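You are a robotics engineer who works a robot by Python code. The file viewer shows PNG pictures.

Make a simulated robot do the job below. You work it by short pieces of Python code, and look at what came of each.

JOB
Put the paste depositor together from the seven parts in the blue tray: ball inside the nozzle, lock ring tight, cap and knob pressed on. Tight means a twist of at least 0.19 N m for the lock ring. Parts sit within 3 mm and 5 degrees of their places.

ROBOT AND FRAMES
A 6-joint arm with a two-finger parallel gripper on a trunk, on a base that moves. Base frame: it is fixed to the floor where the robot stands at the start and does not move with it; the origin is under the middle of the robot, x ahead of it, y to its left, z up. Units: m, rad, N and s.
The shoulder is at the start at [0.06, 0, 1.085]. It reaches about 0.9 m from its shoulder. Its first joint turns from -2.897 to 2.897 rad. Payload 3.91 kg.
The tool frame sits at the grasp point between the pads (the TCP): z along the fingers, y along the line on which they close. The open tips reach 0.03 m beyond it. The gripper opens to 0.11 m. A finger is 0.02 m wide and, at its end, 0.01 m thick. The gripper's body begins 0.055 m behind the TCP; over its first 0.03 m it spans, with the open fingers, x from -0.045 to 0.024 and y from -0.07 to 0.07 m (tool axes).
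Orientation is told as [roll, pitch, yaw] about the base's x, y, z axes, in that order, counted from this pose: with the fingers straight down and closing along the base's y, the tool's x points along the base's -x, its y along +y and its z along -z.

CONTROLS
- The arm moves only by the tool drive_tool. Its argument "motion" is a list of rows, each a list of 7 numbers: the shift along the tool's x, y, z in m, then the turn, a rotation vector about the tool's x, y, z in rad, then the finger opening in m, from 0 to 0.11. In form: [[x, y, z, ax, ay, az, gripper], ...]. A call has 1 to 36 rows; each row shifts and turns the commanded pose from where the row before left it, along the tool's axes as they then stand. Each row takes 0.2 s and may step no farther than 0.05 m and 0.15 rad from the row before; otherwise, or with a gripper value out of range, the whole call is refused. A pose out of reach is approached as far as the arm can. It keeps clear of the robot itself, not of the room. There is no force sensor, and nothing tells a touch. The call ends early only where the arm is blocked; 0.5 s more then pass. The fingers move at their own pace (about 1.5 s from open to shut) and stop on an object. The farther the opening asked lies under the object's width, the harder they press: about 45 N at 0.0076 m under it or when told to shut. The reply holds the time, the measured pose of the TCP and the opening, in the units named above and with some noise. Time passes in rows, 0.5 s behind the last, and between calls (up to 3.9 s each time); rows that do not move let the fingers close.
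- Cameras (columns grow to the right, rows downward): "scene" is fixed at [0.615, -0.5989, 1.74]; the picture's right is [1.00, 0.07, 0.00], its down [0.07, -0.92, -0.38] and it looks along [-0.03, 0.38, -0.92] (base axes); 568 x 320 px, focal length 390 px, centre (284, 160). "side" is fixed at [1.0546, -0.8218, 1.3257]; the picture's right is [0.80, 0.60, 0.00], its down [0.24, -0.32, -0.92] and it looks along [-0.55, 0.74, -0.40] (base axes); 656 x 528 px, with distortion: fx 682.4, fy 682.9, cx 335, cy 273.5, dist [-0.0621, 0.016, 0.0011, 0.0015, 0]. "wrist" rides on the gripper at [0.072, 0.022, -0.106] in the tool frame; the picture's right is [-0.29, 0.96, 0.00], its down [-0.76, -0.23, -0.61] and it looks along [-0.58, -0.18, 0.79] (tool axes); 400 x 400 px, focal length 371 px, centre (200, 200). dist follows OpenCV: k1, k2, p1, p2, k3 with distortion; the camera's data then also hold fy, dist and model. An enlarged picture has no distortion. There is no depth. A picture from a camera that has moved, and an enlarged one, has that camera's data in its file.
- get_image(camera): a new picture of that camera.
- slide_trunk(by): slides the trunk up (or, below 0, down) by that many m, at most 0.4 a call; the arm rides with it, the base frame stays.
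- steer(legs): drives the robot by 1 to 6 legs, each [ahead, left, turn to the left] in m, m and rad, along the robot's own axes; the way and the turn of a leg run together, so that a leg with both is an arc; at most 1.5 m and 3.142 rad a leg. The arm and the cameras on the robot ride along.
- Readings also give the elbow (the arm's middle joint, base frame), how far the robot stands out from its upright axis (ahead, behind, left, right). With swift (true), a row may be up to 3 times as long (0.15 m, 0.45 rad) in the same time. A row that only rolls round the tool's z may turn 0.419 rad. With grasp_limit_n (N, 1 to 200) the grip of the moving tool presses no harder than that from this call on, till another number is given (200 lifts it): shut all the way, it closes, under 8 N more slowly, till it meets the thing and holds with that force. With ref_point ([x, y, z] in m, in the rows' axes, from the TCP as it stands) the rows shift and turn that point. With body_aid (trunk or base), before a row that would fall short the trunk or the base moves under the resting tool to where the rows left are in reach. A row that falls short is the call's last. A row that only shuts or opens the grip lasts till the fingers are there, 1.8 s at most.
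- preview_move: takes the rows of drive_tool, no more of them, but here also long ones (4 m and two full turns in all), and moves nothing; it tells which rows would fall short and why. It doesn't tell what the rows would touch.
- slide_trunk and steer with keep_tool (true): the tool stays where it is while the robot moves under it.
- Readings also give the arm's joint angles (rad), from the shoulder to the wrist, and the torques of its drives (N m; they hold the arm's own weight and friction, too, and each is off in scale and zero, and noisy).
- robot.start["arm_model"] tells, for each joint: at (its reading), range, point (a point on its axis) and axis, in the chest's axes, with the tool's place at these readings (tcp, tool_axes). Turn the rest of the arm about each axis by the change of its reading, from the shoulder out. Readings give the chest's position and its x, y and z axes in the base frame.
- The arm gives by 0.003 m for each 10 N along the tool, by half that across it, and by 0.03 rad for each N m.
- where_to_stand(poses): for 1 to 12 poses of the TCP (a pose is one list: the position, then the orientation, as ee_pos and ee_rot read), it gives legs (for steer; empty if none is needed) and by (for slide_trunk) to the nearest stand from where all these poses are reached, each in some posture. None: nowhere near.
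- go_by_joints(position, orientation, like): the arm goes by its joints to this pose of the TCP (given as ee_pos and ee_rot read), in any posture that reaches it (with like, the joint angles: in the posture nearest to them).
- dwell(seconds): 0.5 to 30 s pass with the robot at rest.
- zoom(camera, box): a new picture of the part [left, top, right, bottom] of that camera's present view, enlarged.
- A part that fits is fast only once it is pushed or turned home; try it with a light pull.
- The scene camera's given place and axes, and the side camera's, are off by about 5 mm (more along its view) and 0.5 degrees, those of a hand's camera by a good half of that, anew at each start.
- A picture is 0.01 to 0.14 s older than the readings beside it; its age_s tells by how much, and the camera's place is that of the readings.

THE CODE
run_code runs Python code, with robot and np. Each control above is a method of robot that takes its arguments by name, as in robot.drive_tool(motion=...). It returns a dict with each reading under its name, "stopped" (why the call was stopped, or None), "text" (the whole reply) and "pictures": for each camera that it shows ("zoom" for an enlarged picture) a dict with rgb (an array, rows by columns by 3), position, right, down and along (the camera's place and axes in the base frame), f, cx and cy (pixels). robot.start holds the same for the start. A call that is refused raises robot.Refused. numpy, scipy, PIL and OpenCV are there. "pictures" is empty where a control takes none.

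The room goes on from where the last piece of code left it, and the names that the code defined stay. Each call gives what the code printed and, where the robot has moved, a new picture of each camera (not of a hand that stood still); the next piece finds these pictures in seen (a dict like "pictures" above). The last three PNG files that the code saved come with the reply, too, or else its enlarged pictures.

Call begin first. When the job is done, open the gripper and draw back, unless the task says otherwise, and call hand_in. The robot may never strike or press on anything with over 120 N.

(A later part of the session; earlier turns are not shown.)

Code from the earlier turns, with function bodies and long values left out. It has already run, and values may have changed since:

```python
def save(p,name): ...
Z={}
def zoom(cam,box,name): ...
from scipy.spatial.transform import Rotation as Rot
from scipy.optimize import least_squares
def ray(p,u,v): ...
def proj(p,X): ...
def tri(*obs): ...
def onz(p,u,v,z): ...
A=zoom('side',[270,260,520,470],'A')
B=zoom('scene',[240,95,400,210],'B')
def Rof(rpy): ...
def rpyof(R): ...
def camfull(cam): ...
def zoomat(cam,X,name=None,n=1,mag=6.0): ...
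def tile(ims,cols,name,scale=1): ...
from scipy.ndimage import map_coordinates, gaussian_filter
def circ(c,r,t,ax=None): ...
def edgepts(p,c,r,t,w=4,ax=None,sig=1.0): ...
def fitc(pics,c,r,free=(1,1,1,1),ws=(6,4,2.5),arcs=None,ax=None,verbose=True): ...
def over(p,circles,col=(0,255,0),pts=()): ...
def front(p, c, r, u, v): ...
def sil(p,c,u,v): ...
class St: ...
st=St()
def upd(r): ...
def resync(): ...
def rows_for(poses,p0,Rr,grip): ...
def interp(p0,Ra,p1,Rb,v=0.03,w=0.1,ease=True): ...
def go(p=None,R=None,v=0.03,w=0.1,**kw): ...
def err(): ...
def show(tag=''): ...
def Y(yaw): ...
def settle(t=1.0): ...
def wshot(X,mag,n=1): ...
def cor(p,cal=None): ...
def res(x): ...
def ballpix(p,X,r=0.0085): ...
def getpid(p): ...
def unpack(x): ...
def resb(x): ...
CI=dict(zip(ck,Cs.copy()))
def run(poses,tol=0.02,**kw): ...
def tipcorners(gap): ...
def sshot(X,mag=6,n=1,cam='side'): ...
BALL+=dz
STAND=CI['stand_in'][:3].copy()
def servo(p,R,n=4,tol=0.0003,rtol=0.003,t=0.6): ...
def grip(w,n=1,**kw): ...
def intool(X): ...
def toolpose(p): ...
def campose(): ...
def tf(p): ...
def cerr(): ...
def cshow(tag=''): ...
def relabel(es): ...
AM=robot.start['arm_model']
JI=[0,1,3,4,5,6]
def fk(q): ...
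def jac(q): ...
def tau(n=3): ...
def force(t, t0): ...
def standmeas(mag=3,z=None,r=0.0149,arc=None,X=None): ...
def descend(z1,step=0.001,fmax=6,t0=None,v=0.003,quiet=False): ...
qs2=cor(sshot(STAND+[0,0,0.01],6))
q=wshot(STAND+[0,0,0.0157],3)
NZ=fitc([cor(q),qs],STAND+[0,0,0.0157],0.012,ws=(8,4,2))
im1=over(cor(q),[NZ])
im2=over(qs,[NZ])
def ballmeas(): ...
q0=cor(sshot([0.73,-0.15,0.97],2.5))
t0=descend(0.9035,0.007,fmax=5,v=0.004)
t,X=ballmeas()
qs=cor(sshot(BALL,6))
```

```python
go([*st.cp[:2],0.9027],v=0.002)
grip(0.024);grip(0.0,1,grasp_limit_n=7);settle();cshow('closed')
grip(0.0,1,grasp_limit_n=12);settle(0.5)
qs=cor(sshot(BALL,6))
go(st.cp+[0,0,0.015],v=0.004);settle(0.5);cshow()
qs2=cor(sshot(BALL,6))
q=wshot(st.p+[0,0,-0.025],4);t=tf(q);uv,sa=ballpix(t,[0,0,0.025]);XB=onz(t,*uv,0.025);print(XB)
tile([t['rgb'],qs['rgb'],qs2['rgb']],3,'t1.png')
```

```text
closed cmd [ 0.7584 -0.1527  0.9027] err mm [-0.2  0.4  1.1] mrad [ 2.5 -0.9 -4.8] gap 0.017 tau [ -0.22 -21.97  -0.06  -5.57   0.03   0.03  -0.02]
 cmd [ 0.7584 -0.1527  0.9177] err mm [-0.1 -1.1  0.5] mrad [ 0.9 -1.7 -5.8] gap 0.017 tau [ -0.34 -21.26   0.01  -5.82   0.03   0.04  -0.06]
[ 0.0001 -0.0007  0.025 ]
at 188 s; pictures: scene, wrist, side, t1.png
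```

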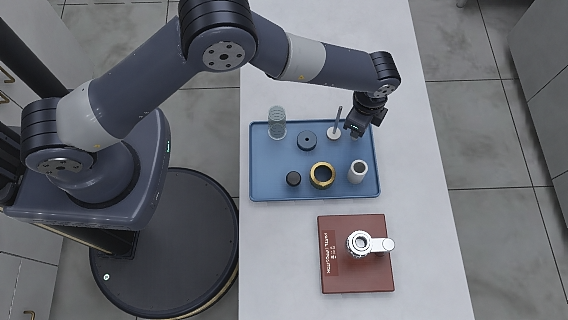

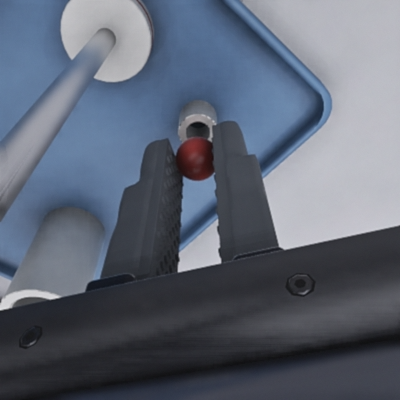

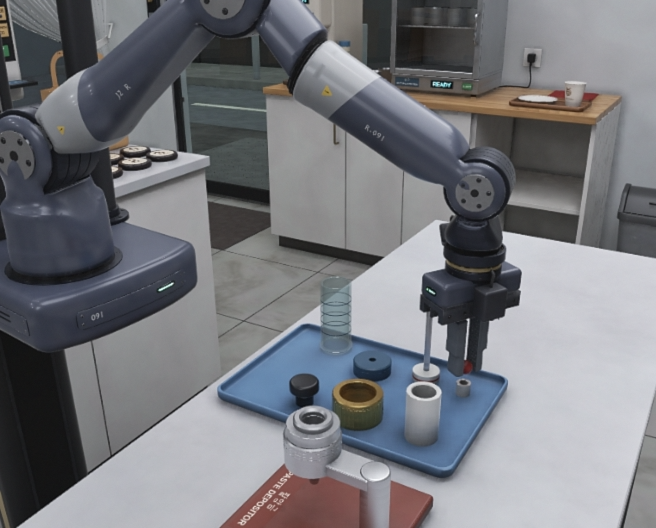

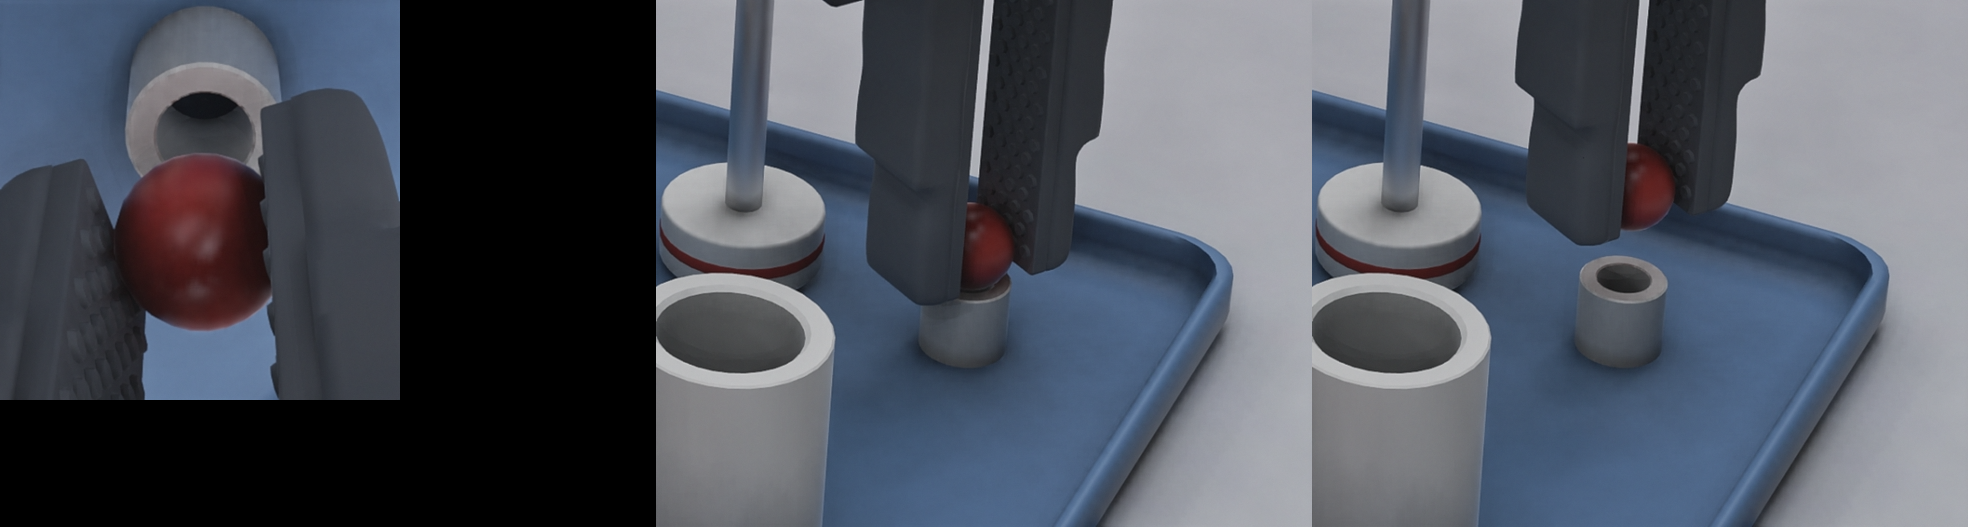

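```python
go([*st.cp[:2],1.06],v=0.02);go([0.7518,-0.4415,1.06],v=0.025);go([*st.cp[:2],1.035],v=0.008);settle();cshow()
NZ3=np.array([0.7512,-0.4425,0.9806])
t,x=standmeas(3,r=0.0121,X=NZ3)
qs=cor(sshot(NZ3+[0,0,0.01],6))
tile([over(t,[x]),over(qs,[NZ])],2,'t1.png')
```

```text
cmd [ 0.7518 -0.4415  1.035 ] err mm [-0.9 -1.1 -2.5] mrad [ 3.5  0.1 -4.6] gap 0.017 tau [ -0.21 -19.82  -0.18  -6.38   0.02   0.06  -0.03]
  fit [-0.0002  0.      0.0519] d=0.0231 med res 0.39 39
at 197 s; pictures: scene, wrist, side, t1.png
```

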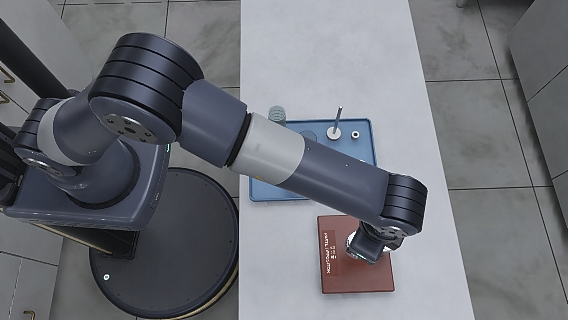

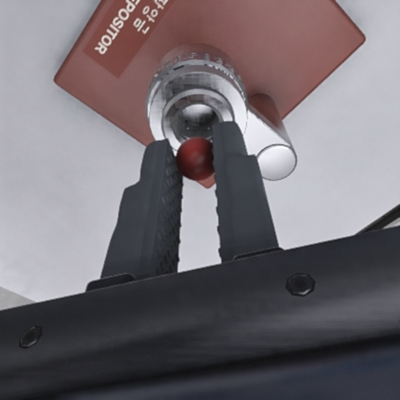

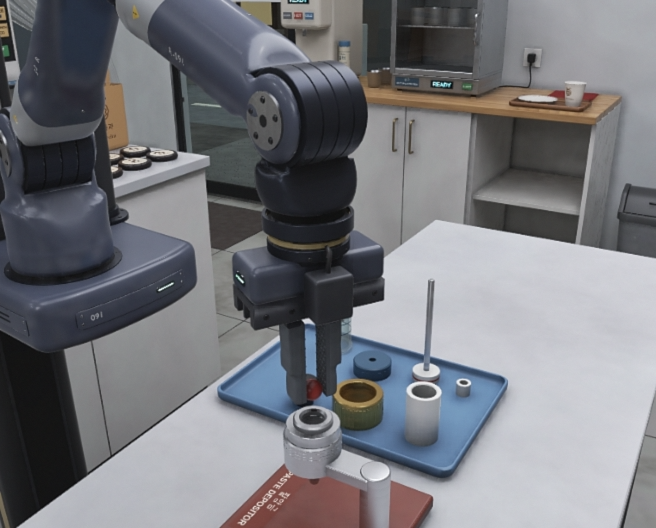

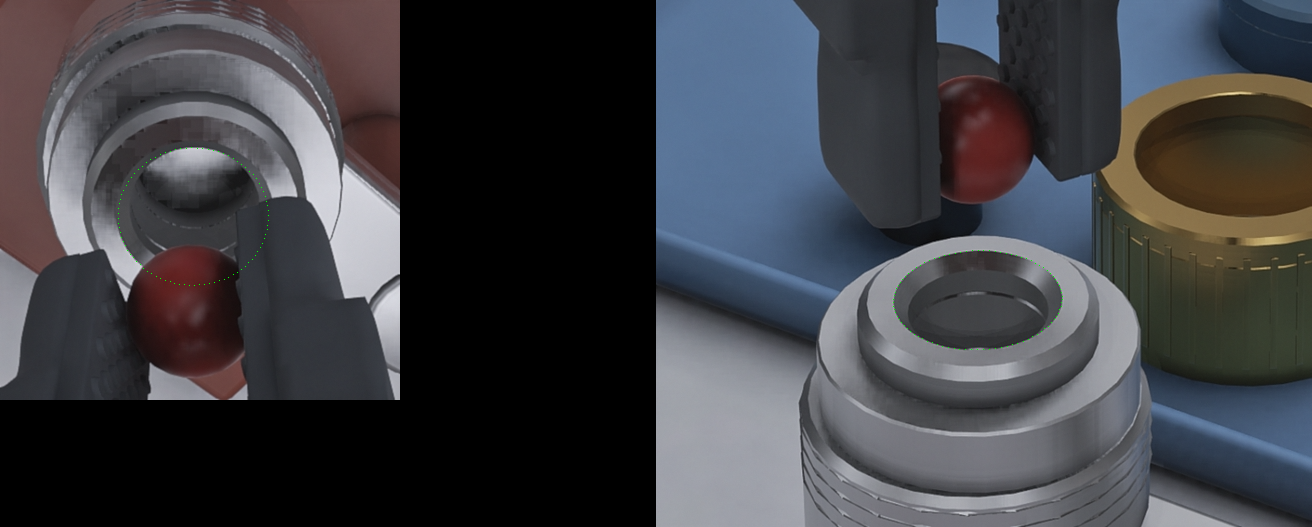

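```python
go(st.cp+st.cR@[0,0.0003,0]);go([*st.cp[:2],1.017],v=0.005);settle(0.5)
descend(1.0122,0.0016,fmax=4)
qs=cor(sshot(NZ3+[0,0,0.0],6))
grip(0.025);settle();qs2=cor(sshot(NZ3+[0,0,0.0],6))
grip(0.05);go([*st.cp[:2],1.06],v=0.01);go(st.cp+st.cR@[-0.05,0,0]+[0,0,0.02]);settle()
q=wshot(NZ3,3)
tile([qs['rgb'],qs2['rgb'],q['rgb']],3,'t1.png')
```

```text
z cmd 1.0154 meas 1.0148 xy err [-1.  -1.2] F [ 0.2 -0.2 -0.2] gap 0.017
z cmd 1.0138 meas 1.0138 xy err [-0.1 -2.3] F [-0.2 -0.4 -0. ] gap 0.017
z cmd 1.0122 meas 1.0112 xy err [-1.7 -0.1] F [-0.2 -0.4  0.2] gap 0.017
at 209 s; pictures: scene, wrist, side, t1.png
```

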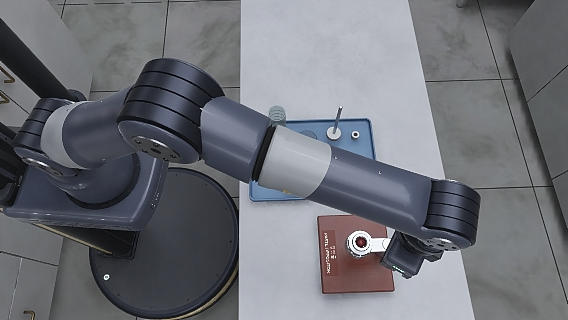

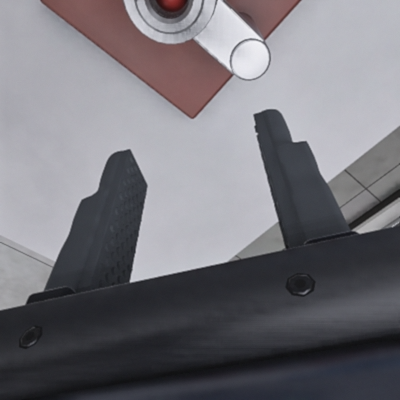

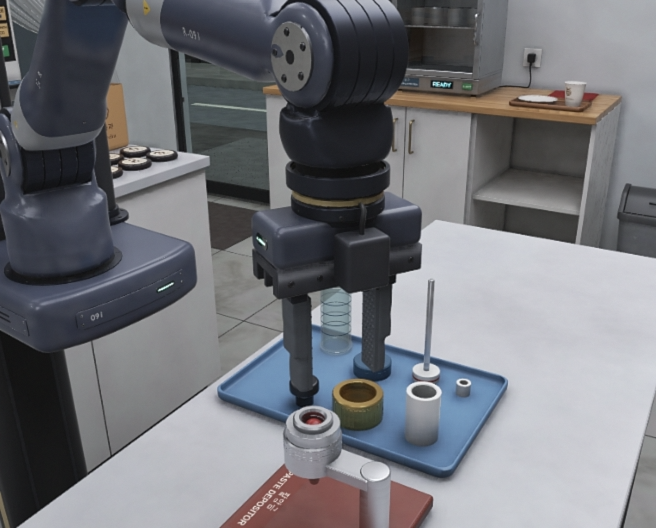

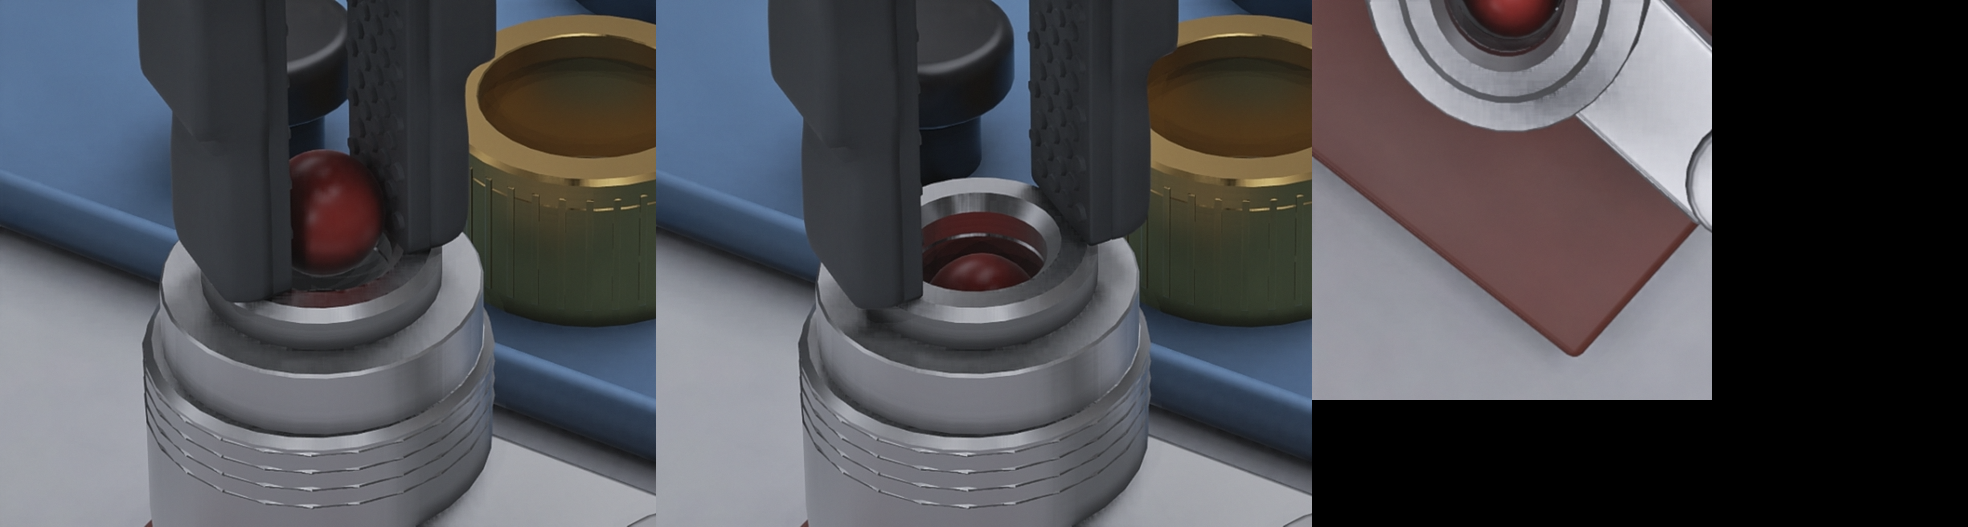

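```python
edge_grad=edgepts
def ridgepts(p,c,r,t,w=4,ax=None,sig=1.0):
    if '_g' not in p:
        g=p['rgb'].astype(float).mean(2);p['_g']=gaussian_filter(g,4)-gaussian_filter(g,1.0)
    im=p['_g']
    uv=proj(p,circ(c,r,t,ax));uv2=proj(p,circ(c,r,t+1e-3,ax))
    T=uv2-uv;T/=np.linalg.norm(T,axis=1,keepdims=True);N=np.stack([T[:,1],-T[:,0]],-1)
    s=np.arange(-w,w+0.01,0.25);Q=uv[:,None]+N[:,None]*s[None,:,None]
    G=map_coordinates(im,[Q[...,1]-0.5,Q[...,0]-0.5],order=1,mode='nearest')
    i=G.argmax(1);g=G.max(1);H,W=im.shape
    ok=(i>0)&(i<len(s)-1)&(g>4)&(uv[:,0]>3)&(uv[:,0]<W-3)&(uv[:,1]>3)&(uv[:,1]<H-3)
    return t[ok],(uv+N*s[i][:,None])[ok],N[ok]
def fitr(*a,**k):
    global edgepts
    edgepts=ridgepts
    try: return fitc(*a,**k)
    finally: edgepts=edge_grad
ps,pc=cor(Z['S_bar']),cor(Z['C_bar'])
BT,_=tri((ps,326.5,72),(pc,284,102));print(BT)
RG=[]
for v in (208,269,329,388):
    z=front(ps,BT,0.0209,326,v);RG.append(fitr([ps,pc],[BT[0],BT[1],z],0.0209,ws=(5,3,2)))
print('bottom',front(ps,RG[-1],0.023,327,507),'fl top',front(ps,RG[-1],0.023,327,490))
BAR=np.mean(RG,0)[:2]
st.grip=0.07
go([0.70,-0.35,1.08],Y(0));go([BAR[0],BAR[1],1.08]);go([BAR[0],BAR[1],1.0],v=0.015);settle();cshow()
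q=wshot([BAR[0],BAR[1],0.92],2.2);t=tf(q);p,R=toolpose(q)
xs=[fitr([t],R.T@(g[:3]-p),g[3],free=(1,1,0,0),ws=(8,4,2)) for g in RG]
tile([over(ps,RG),over(t,xs)],2,'t1.png')
```

```text
[ 0.5644 -0.1553  0.953 ]
  fit [ 0.5643 -0.1552  0.9296] d=0.0419 med res 0.26 234
  fit [ 0.5644 -0.1552  0.9147] d=0.0419 med res 0.25 218
  fit [ 0.5644 -0.1552  0.8997] d=0.0419 med res 0.25 216
  fit [ 0.5643 -0.1552  0.8848] d=0.0420 med res 0.25 211
bottom 0.8554651862224467 fl top 0.8598788487521287
 cmd [ 0.5643 -0.1552  1.    ] err mm [-0.9 -1.2 -1.1] mrad [ 0.  -0.3 -4.8] gap 0.0698 tau [ -0.17 -13.63  -0.1   -4.79   0.01   0.06  -0.04]
  fit [0.0007 0.0018 0.0693] d=0.0419 med res 0.55 9
  fit [-0.0012 -0.001   0.0843] d=0.0419 med res 0.64 7
numpy/_core/fromnumeric.py:3860: RuntimeWarning: Mean of empty slice.
  return _methods._mean(a, axis=axis, dtype=dtype,
numpy/_core/_methods.py:144: RuntimeWarning: invalid value encountered in scalar divide
  ret = ret.dtype.type(ret / rcount)
  fit [-0.0009  0.0012  0.0992] d=0.0419 med res nan 0
  fit [-0.0008  0.0012  0.1141] d=0.0420 med res nan 0
at 217 s; pictures: scene, wrist, side, t1.png
```

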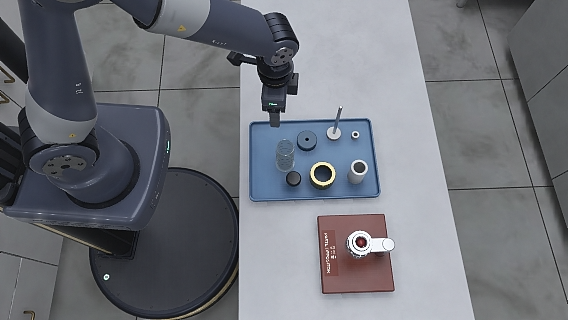

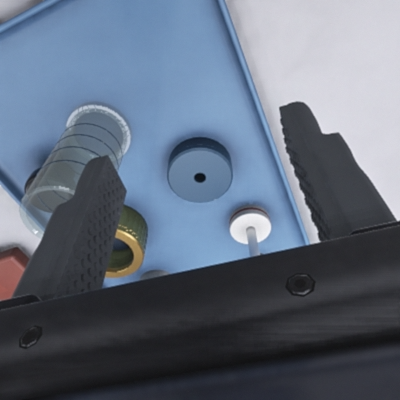

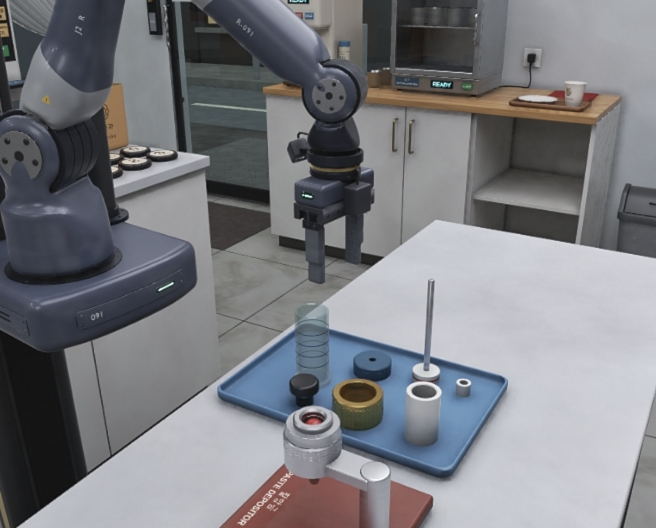

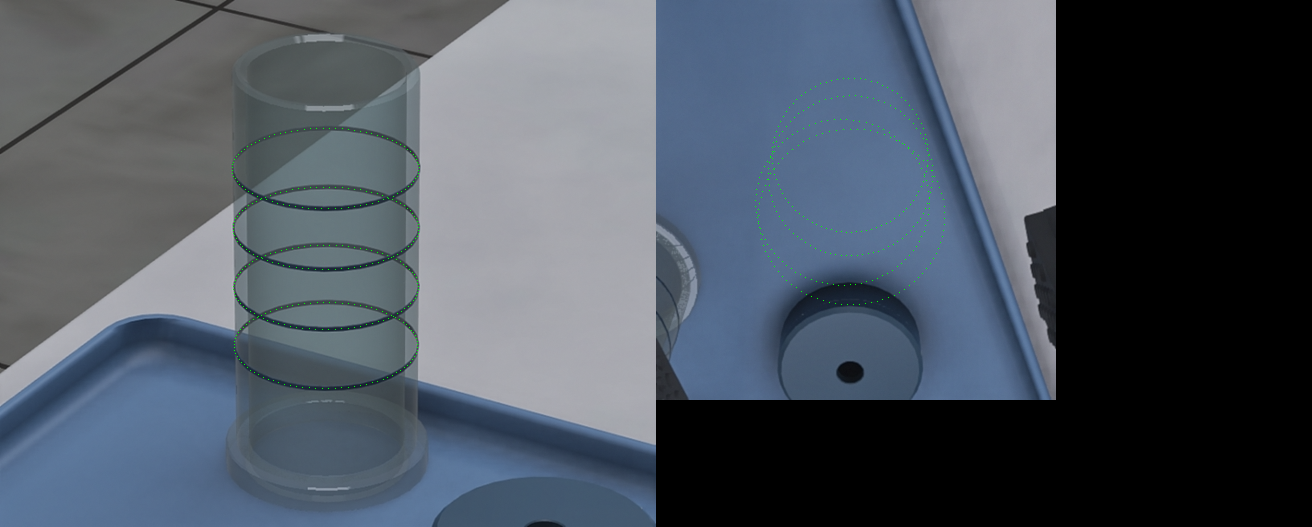

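```python
go([*st.cp[:2],1.08],v=0.015);go([0.56,-0.08,1.10]);settle()
A2=cor(zoom('side',[270,260,520,470],'A2')|{'cam':'side'});B2=cor(zoom('scene',[240,95,400,210],'B2')|{'cam':'scene'})
settle(3)
B3=cor(zoom('scene',[240,95,400,210],'B3')|{'cam':'scene'})
tile([over(A2,list(CI.values())),over(B2,list(CI.values())),B3['rgb']],3,'t1.png')
import os
for n in ['A2','B2','B3']: os.remove(n+'.png')
```

```text
at 225 s; pictures: scene, wrist, side, t1.png
```

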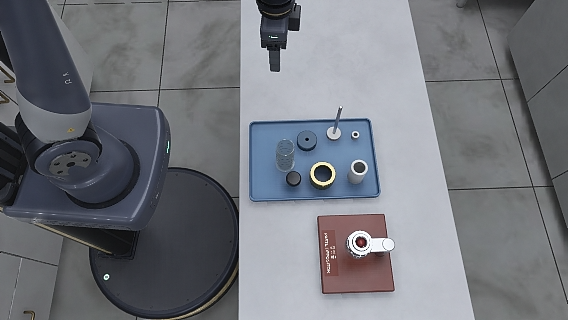

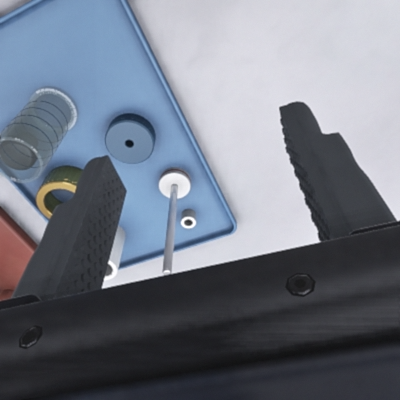

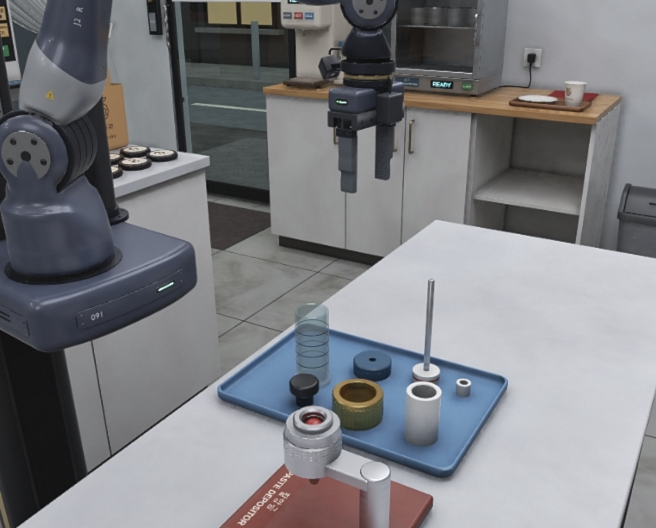

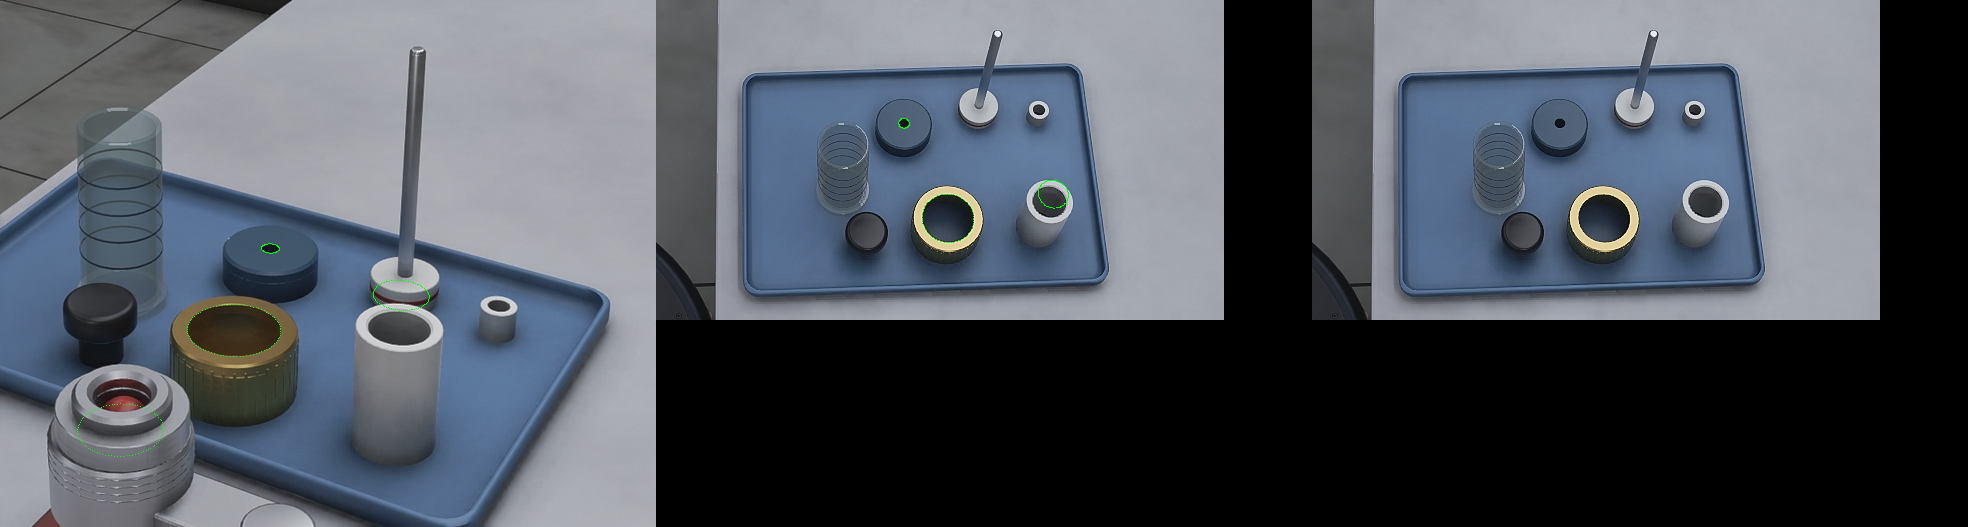

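```python
BT2,_=tri((A2,119,126),(B2,842-656,145));print(BT2)
ps=cor(sshot([BT2[0],BT2[1],0.91],6));pc=cor(sshot([BT2[0],BT2[1],0.91],6,cam='scene'))
RG2=[fitr([ps,pc],[BT2[0],BT2[1],g[2]],0.02095,ws=(8,5,3,2)) for g in RG]
BAR=np.mean(RG2,0)[:2];print(BAR)
go([BAR[0],BAR[1],1.08]);go([BAR[0],BAR[1],1.0],v=0.015);settle();cshow()
def barmeas(RGs,mag=2.2):
    q=wshot(RGs[0][:3],mag);t=tf(q);p,R=toolpose(q)
    xs=[fitr([t],R.T@(g[:3]-p),g[3],free=(1,1,0,0),ws=(8,4,2)) for g in RGs];return t,np.array(xs)
t,xs=barmeas(RG2)
tile([over(ps,RG2),over(t,xs)],2,'t1.png')
```

```text
[ 0.5888 -0.2388  0.9526]
  fit [ 0.5895 -0.2391  0.9295] d=0.0419 med res 0.25 236
  fit [ 0.5895 -0.2391  0.9145] d=0.0419 med res 0.25 224
  fit [ 0.5896 -0.2391  0.8996] d=0.0419 med res 0.25 225
  fit [ 0.5895 -0.239   0.8847] d=0.0419 med res 0.25 221
[ 0.5895 -0.2391]
 cmd [ 0.5895 -0.2391  1.    ] err mm [-1.4  0.3 -1.1] mrad [-1.3 -0.3 -3.3] gap 0.0698 tau [ -0.21 -13.4   -0.12  -4.74  -0.01   0.05  -0.03]
  fit [0.     0.0003 0.0694] d=0.0419 med res 0.29 105
  fit [-0.      0.0004  0.0844] d=0.0419 med res 0.25 106
  fit [-0.0001  0.0004  0.0993] d=0.0419 med res 0.25 103
  fit [-0.0001  0.0004  0.1142] d=0.0419 med res 0.26 101
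at 230 s; pictures: scene, wrist, side, t1.png
```

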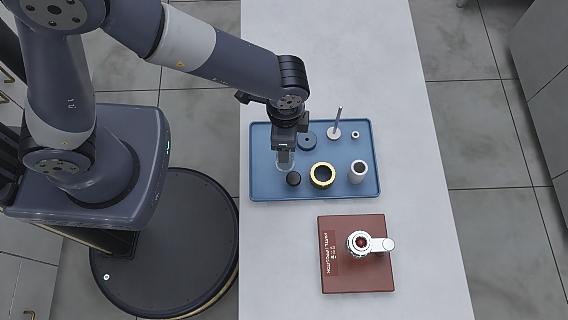

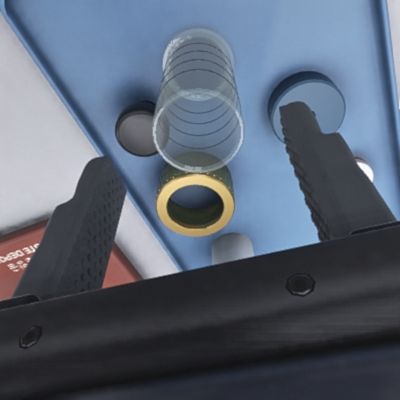

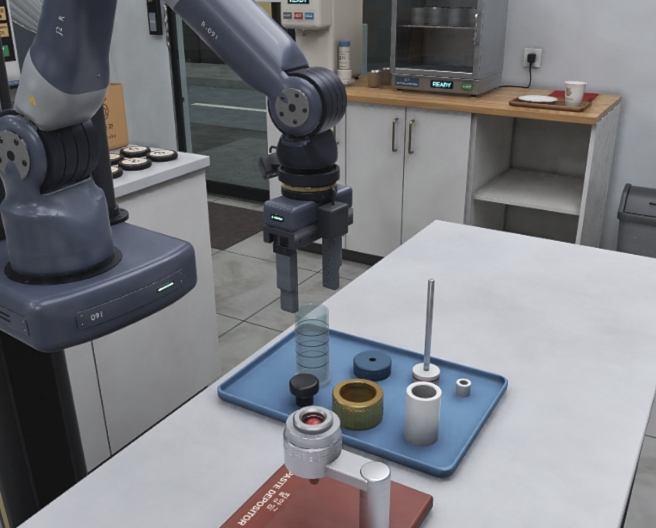

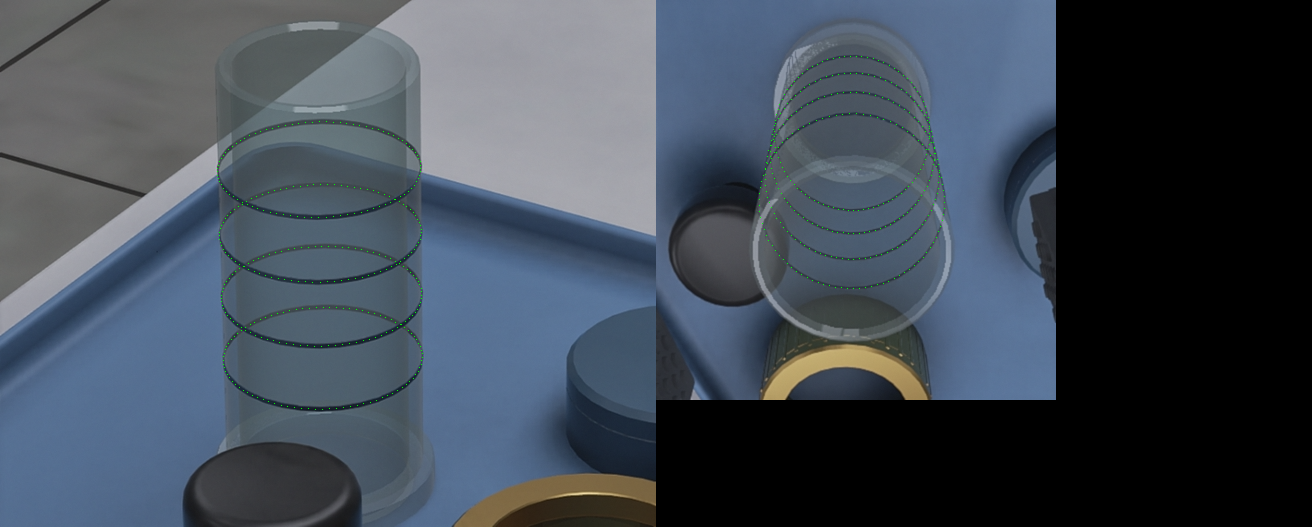

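```python
go([*st.cp[:2],0.945],v=0.008);settle(0.5);t,xs=barmeas(RG2[:2],1.8)
assert np.abs(xs[:,:2]).max()<0.002
grip(0.05);grip(0.0,1,grasp_limit_n=7);settle();grip(0.0,1,grasp_limit_n=20);settle(0.5);cshow('closed')
p,R=campose();GZ=p[2];print(GZ)
go(st.cp+[0,0,0.015],v=0.004);go([*st.cp[:2],1.10],v=0.02);settle();cshow()
p,R=campose()
t,xs=barmeas([np.r_[p+R@[0,0,0.945-g[2]],g[3]] for g in RG2],1.8)
qs=cor(sshot(p-[0,0,0.05],5))
tile([over(t,xs),over(qs,[np.r_[p+R@x[:3],x[3]] for x in xs])],2,'t1.png')
```

```text
fit [-0.0009  0.0006  0.016 ] d=0.0419 med res 0.48 105
  fit [-0.0008  0.0007  0.031 ] d=0.0419 med res 0.49 98
closed cmd [ 0.5895 -0.2391  0.945 ] err mm [-1.8 -0.2  0.7] mrad [ 1.5  0.5 -3.1] gap 0.0416 tau [ -0.54 -13.66  -0.2   -3.43   0.09   0.12  -0.04]
0.9457197465126628
 cmd [ 0.5895 -0.2391  1.1   ] err mm [-0.4  0.2 -0.3] mrad [ 0.2  0.9 -4.7] gap 0.0416 tau [ -0.29 -12.04  -0.17  -6.3    0.     0.04  -0.03]
  fit [-0.     -0.      0.0155] d=0.0419 med res 0.75 101
  fit [-0.     -0.      0.0305] d=0.0419 med res 0.75 111
  fit [-0.     -0.      0.0454] d=0.0419 med res 0.75 100
  fit [-0.     -0.      0.0603] d=0.0419 med res 0.75 92
at 243 s; pictures: scene, wrist, side, t1.png
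```

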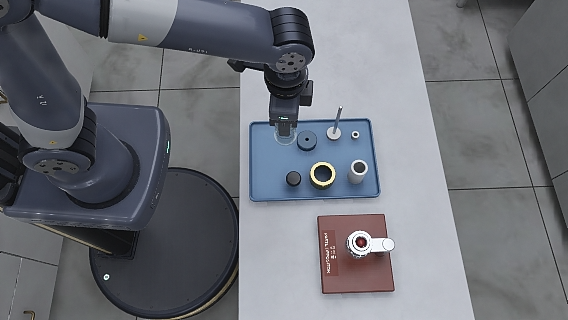

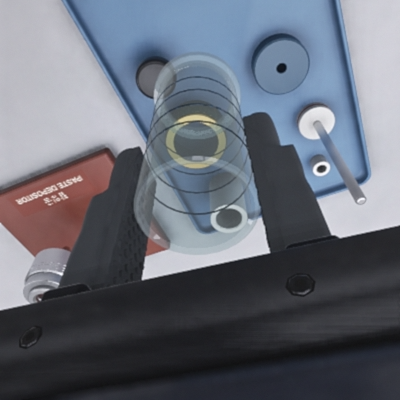

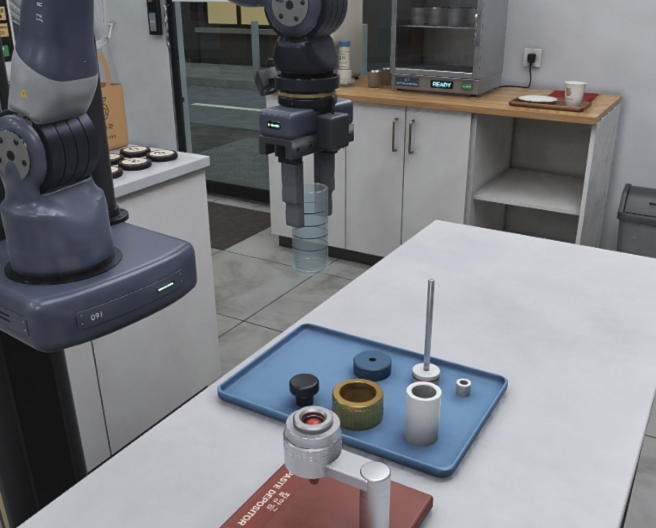

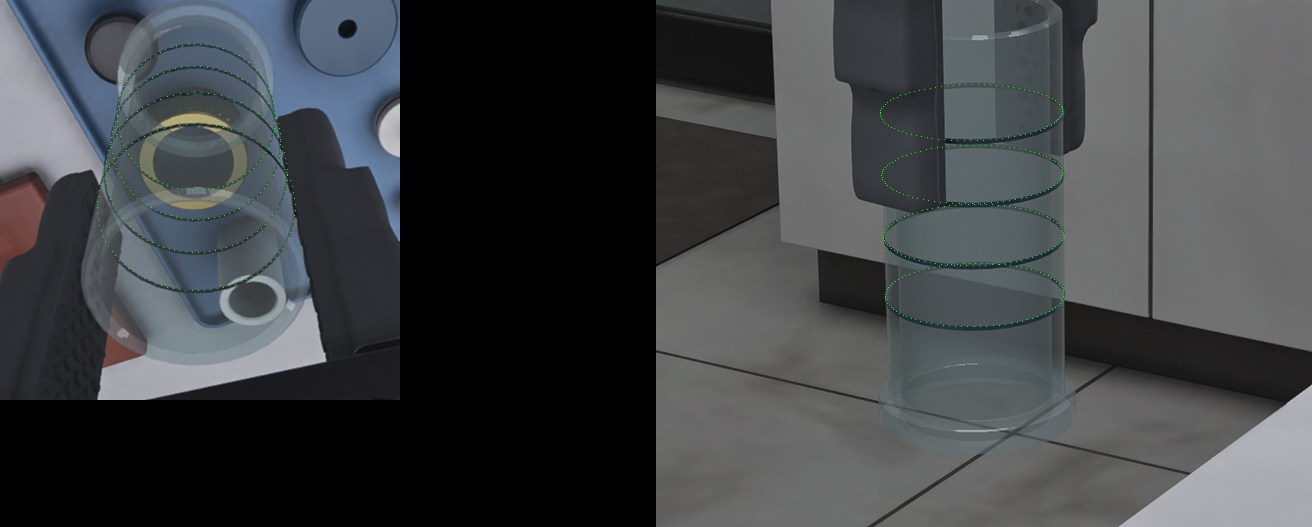

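```python
def fitc(pics,c,r,free=(1,1,1,1),ws=(6,4,2.5),arcs=None,ax=None,verbose=True):
    x=np.array([*c,r],float);free=np.array(free,bool)
    for w in ws:
        E=[]
        for k,p in enumerate(pics):
            t=np.linspace(0,2*np.pi,120,endpoint=False) if arcs is None or arcs[k] is None else arcs[k]
            E.append(edgepts(p,x[:3],x[3],t,w,ax))
        if sum(len(e[0]) for e in E)<8: print('  NO FIT');return x*np.nan
        def res(y):
            z=x.copy();z[free]+=y*1e-3
            return np.concatenate([((proj(p,circ(z[:3],z[3],t,ax))-q)*N).sum(1) for p,(t,q,N) in zip(pics,E)])
        s=least_squares(res,np.zeros(free.sum()),loss='cauchy',f_scale=0.7 if w<5 else 2);x[free]+=s.x*1e-3
    if verbose: print('  fit',x[:3].round(5),'d=%.4f'%(2*x[3]),'med res %.2f'%np.median(abs(s.fun)),len(s.fun))
    return x
go([0.7518,-0.4415,1.10],v=0.025);go([*st.cp[:2],1.080],v=0.006);settle();cshow()
p,R=campose()
t,xs=barmeas([np.r_[p+R@[0,0,0.9455-g[2]],g[3]] for g in RG2],1.8)
qs=cor(sshot(NZ3+[0,0,0.025],6))
xw=[fitr([qs],p+R@x[:3],x[3],free=(1,1,0,0),ws=(6,4,2)) for x in xs[2:]]
nz=fitc([qs],NZ[:3],NZ[3],free=(1,1,0,0),ws=(4,2))
q=wshot(NZ3,3.5);t2=tf(q)
tile([over(t,xs),over(t2,[np.r_[R.T@(NZ3-p),0.0121],np.r_[R.T@(STAND-p),0.0244]]),over(qs,xw+[nz])],3,'t1.png')
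print(R.T@(NZ3-p))
```

```text
cmd [ 0.7518 -0.4415  1.08  ] err mm [-2.6 -0.8  1.8] mrad [ 0.8  0.5 -2.8] gap 0.0416 tau [ -0.16 -19.67  -0.01  -6.75   0.01   0.04  -0.05]
  fit [-0.0005 -0.0003  0.016 ] d=0.0419 med res 0.50 104
  fit [-0.0005 -0.0004  0.031 ] d=0.0419 med res 0.51 111
  fit [-0.0004 -0.0003  0.0459] d=0.0419 med res 0.31 99
  fit [-0.0004 -0.0003  0.0608] d=0.0419 med res 0.31 94
  fit [ 0.7494 -0.4428  1.036 ] d=0.0419 med res 0.71 14
  fit [ 0.7506 -0.4434  1.021 ] d=0.0419 med res 0.75 12
  fit [ 0.7516 -0.4426  0.9811] d=0.0242 med res 0.23 112
[-0.0021 -0.0003  0.1012]
at 249 s; pictures: scene, wrist, side, t1.png
```

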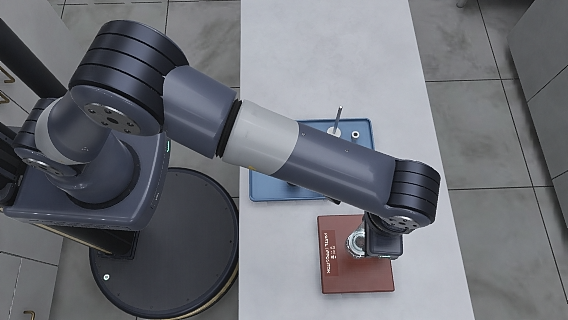

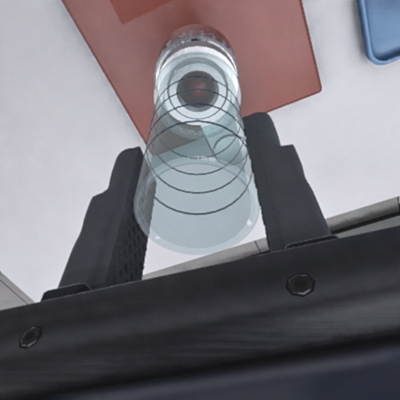

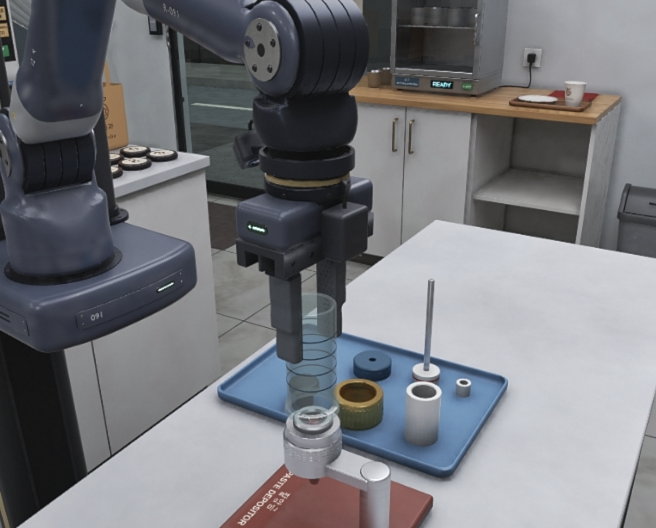

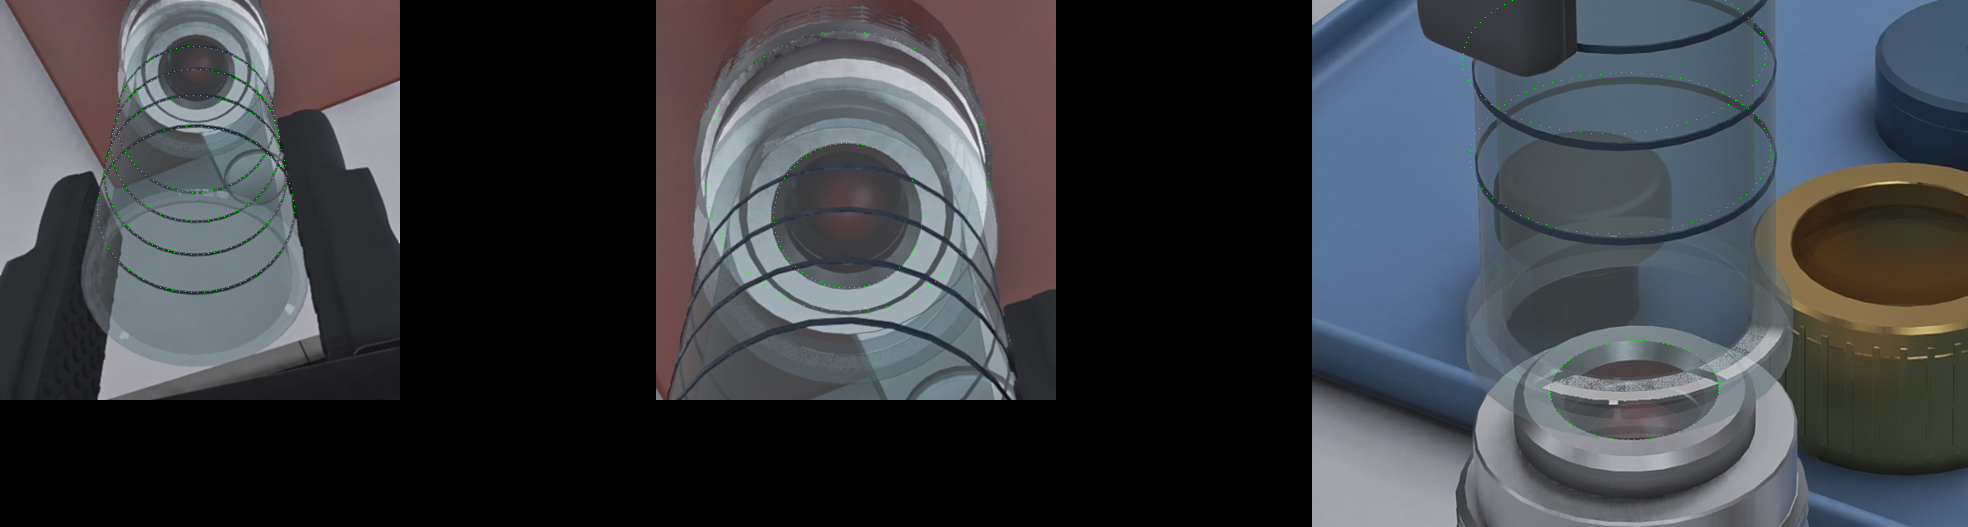

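```python
go(st.cp+[0.0012,0,0]);go([*st.cp[:2],1.074],v=0.003);settle(0.5)
qs=cor(sshot(NZ3+[0,0,0.015],6))
t0=descend(1.0605,0.0015,fmax=5)
qs2=cor(sshot(NZ3+[0,0,0.015],6))
tile([qs['rgb'],qs2['rgb']],2,'t1.png')
```

```text
z cmd 1.0725 meas 1.0725 xy err [-1.4  0.2] F [-0.5  0.2  0.6] gap 0.0416
z cmd 1.0710 meas 1.0706 xy err [-2.4 -0.7] F [ 0.3 -0.1 -0.2] gap 0.0416
z cmd 1.0695 meas 1.0696 xy err [-0.8 -0.1] F [-0.8 -0.5  1.1] gap 0.0416
z cmd 1.0680 meas 1.0680 xy err [-1.6 -0.8] F [-0.7 -0.1  0.1] gap 0.0416
z cmd 1.0665 meas 1.0666 xy err [-1.7 -0.1] F [-0.4 -0.2  0. ] gap 0.0416
z cmd 1.0650 meas 1.0657 xy err [-2.3  0.4] F [ 0.4 -0.7  1.8] gap 0.0416
z cmd 1.0635 meas 1.0657 xy err [-2.3  0.4] F [-0.5 -0.1  4.4] gap 0.0416
z cmd 1.0620 meas 1.0657 xy err [-2.3  0.4] F [-0.4 -0.3  7.9] gap 0.0416
at 260 s; pictures: scene, wrist, side, t1.png
```

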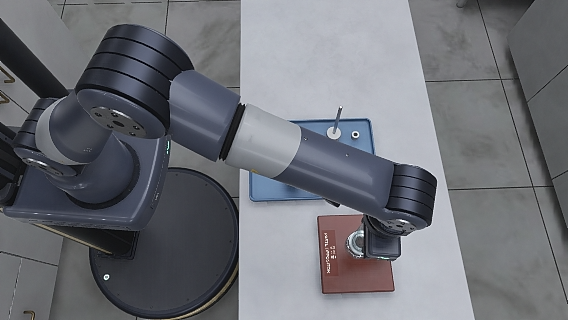

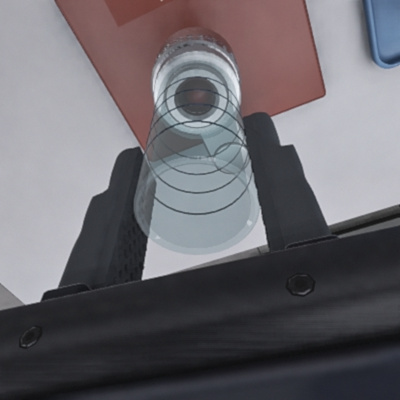

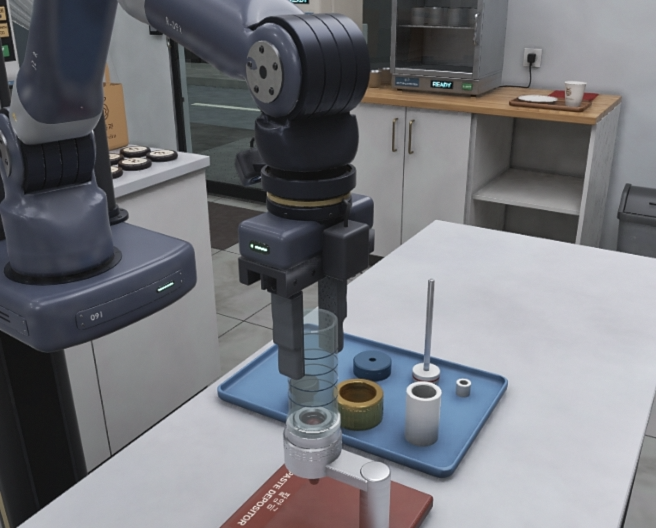

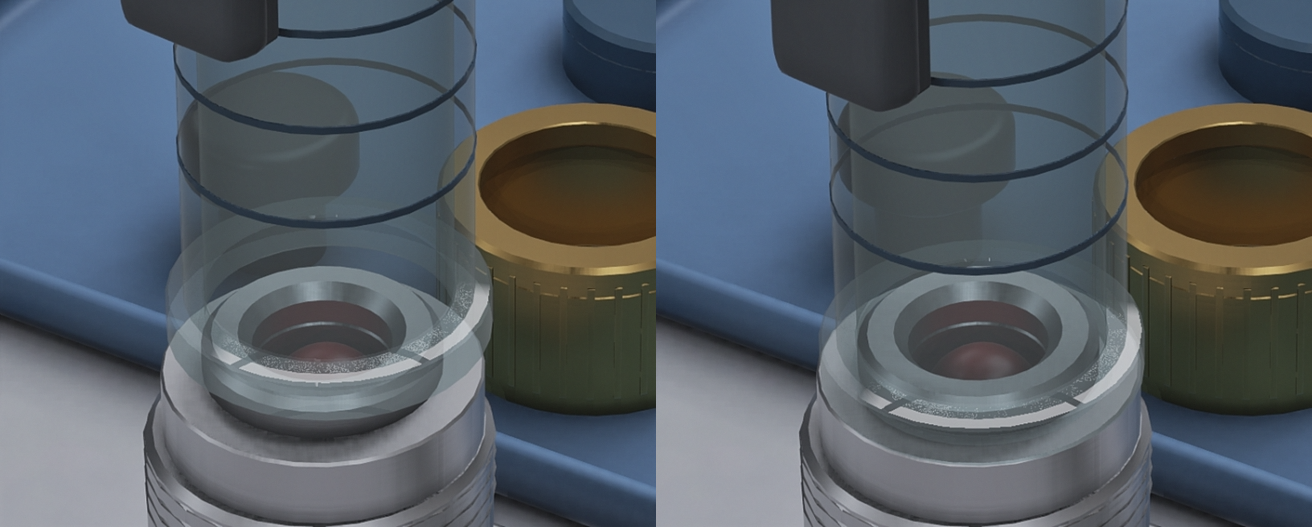

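```python
go([*st.cp[:2],1.0645],v=0.002);grip(0.05);grip(0.07);go([*st.cp[:2],1.15],v=0.012);go([0.70,-0.36,1.16]);settle()
qs=cor(sshot([0.751,-0.4425,1.025],4.5));qc=cor(sshot([0.751,-0.4425,1.025],6,cam='scene'))
RG3=[fitr([qs,qc],[0.7512,-0.4425,g[2]-0.8555+0.975],0.02095,ws=(8,5,3,2)) for g in RG2]
tile([over(qs,RG3),over(qc,RG3)],2,'t1.png')
CH=np.array(st.r['chest position'])
RNG=np.array(AM['range'])
def ik(p,R,q0):
    q=np.array(q0,float).copy()
    for it in range(200):
        pp,RR,_,_=fk(q);e=np.r_[p-CH-pp,Rot.from_matrix(R@RR.T).as_rotvec()]
        if np.linalg.norm(e)<1e-5: break
        J=jac(q);dq=J.T@np.linalg.solve(J@J.T+1e-5*np.eye(6),e);dq*=min(1,0.2/np.abs(dq).max());q[JI]+=dq
    return q,np.linalg.norm(e)
def Tilt(phi,th): return Y(phi)@Rot.from_rotvec([0,-th,0]).as_matrix()
print(Tilt(0,0.87))
TH=np.radians(50);GP=np.array([0,0,0.018])
for name,c in [('stand',[0.751,-0.4425,0.974]),('high',[0.751,-0.4425,1.11])]:
  for ph in range(-180,181,20):
    q=st.q.copy()
    R=None
    for a in np.linspace(0,1,8): q,e=ik(np.array(c),Y(np.radians(ph)*a),q)
    for a in np.linspace(0,1,8):
        R=Tilt(np.radians(ph),TH*a);q,e=ik(np.array(c)-R@GP,R,q)
    print(name,ph,q[JI].round(2),'%.4f'%e,'OK' if e<1e-3 and all((q>=RNG[:,0]-1e-6)&(q<=RNG[:,1]+1e-6)) else '--')
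```

```text
fit [ 0.7518 -0.442   1.0498] d=0.0419 med res 0.25 226
  fit [ 0.7518 -0.442   1.0349] d=0.0419 med res 0.25 219
  fit [ 0.7518 -0.442   1.0199] d=0.0419 med res 0.25 228
  fit [ 0.7518 -0.442   1.005 ] d=0.0419 med res 0.25 225
[[-0.6448  0.      0.7643]
 [ 0.      1.      0.    ]
 [-0.7643  0.     -0.6448]]
stand -180 [ 0.16  1.69 -0.22 -0.18  2.54  2.9 ] 0.0380 --
stand -160 [ 0.08  1.73 -0.32 -0.51  2.48  2.44] 0.0221 --
stand -140 [ 0.01  1.43  0.31 -0.6   2.05  2.34] 0.0000 --
stand -120 [-0.05  1.25  0.7  -0.71  1.73  2.23] 0.0000 OK
stand -100 [-0.09  1.1   1.01 -0.85  1.41  2.15] 0.0000 OK
stand -80 [-0.1   0.97  1.29 -1.03  1.1   2.1 ] 0.0000 OK
stand -60 [-0.07  0.87  1.52 -1.29  0.8   2.1 ] 0.0000 OK
stand -40 [ 0.01  0.79  1.69 -1.72  0.51  2.23] 0.0000 OK
stand -20 [ 0.14  0.75  1.78 -2.57  0.3   2.73] 0.0000 OK
stand 0 [ 0.29  0.76  1.77  2.37  0.32 -2.59] 0.0000 OK
stand 20 [ 0.42  0.8   1.66  1.63  0.56 -2.19] 0.0000 OK
stand 40 [ 0.49  0.88  1.48  1.24  0.85 -2.1 ] 0.0000 OK
stand 60 [ 0.51  0.99  1.24  0.99  1.16 -2.1 ] 0.0000 OK
stand 80 [ 0.5   1.12  0.96  0.82  1.47 -2.16] 0.0000 OK
stand 100 [ 0.45  1.28  0.63  0.69  1.78 -2.25] 0.0000 OK
stand 120 [ 0.39  1.47  0.22  0.58  2.12 -2.35] 0.0000 --
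stand 140 [ 0.32  1.59 -0.03  0.39  2.37 -2.61] 0.0285 --
stand 160 [ 0.24  1.7  -0.24  0.13  2.55 -2.97] 0.0358 --
stand 180 [ 0.16  1.69 -0.22 -0.18  2.54 -3.38] 0.0380 --
high -180 [ 0.16  1.51 -0.23 -0.19  2.72  2.88] 0.0629 --
high -160 [ 0.08  1.55 -0.34 -0.61  2.66  2.31] 0.0589 --
high -140 [ 0.01  1.32  0.13 -0.72  2.29  2.12] 0.0000 --
high -120 [-0.05  1.08  0.6  -0.75  1.92  2.05] 0.0000 OK
high -100 [-0.09  0.91  0.94 -0.83  1.59  1.95] 0.0000 OK
high -80 [-0.1   0.75  1.22 -0.93  1.27  1.84] 0.0000 OK
high -60 [-0.07  0.61  1.45 -1.04  0.93  1.72] 0.0000 OK
high -40 [ 0.01  0.51  1.62 -1.12  0.57  1.54] 0.0000 OK
high -20 [ 0.14  0.45  1.71 -0.92  0.2   1.04] 0.0000 OK
high 0 [ 0.29  0.46  1.7   1.03  0.26 -1.21] 0.0000 OK
high 20 [ 0.42  0.52  1.59  1.11  0.63 -1.58] 0.0000 OK
high 40 [ 0.49  0.64  1.41  1.02  0.99 -1.74] 0.0000 OK
high 60 [ 0.51  0.78  1.17  0.91  1.32 -1.86] 0.0000 OK
high 80 [ 0.5   0.94  0.88  0.82  1.65 -1.97] 0.0000 OK
high 100 [ 0.45  1.12  0.54  0.74  1.98 -2.07] 0.0000 OK
high 120 [ 0.39  1.4  -0.04  0.75  2.38 -2.09] 0.0000 --
high 140 [ 0.32  1.41 -0.04  0.42  2.55 -2.55] 0.0686 --
high 160 [ 0.24  1.51 -0.25  0.13  2.74 -2.95] 0.0550 --
high 180 [ 0.16  1.51 -0.23 -0.19  2.72 -3.41] 0.0629 --
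at 268 s; pictures: scene, wrist, side, t1.png
```

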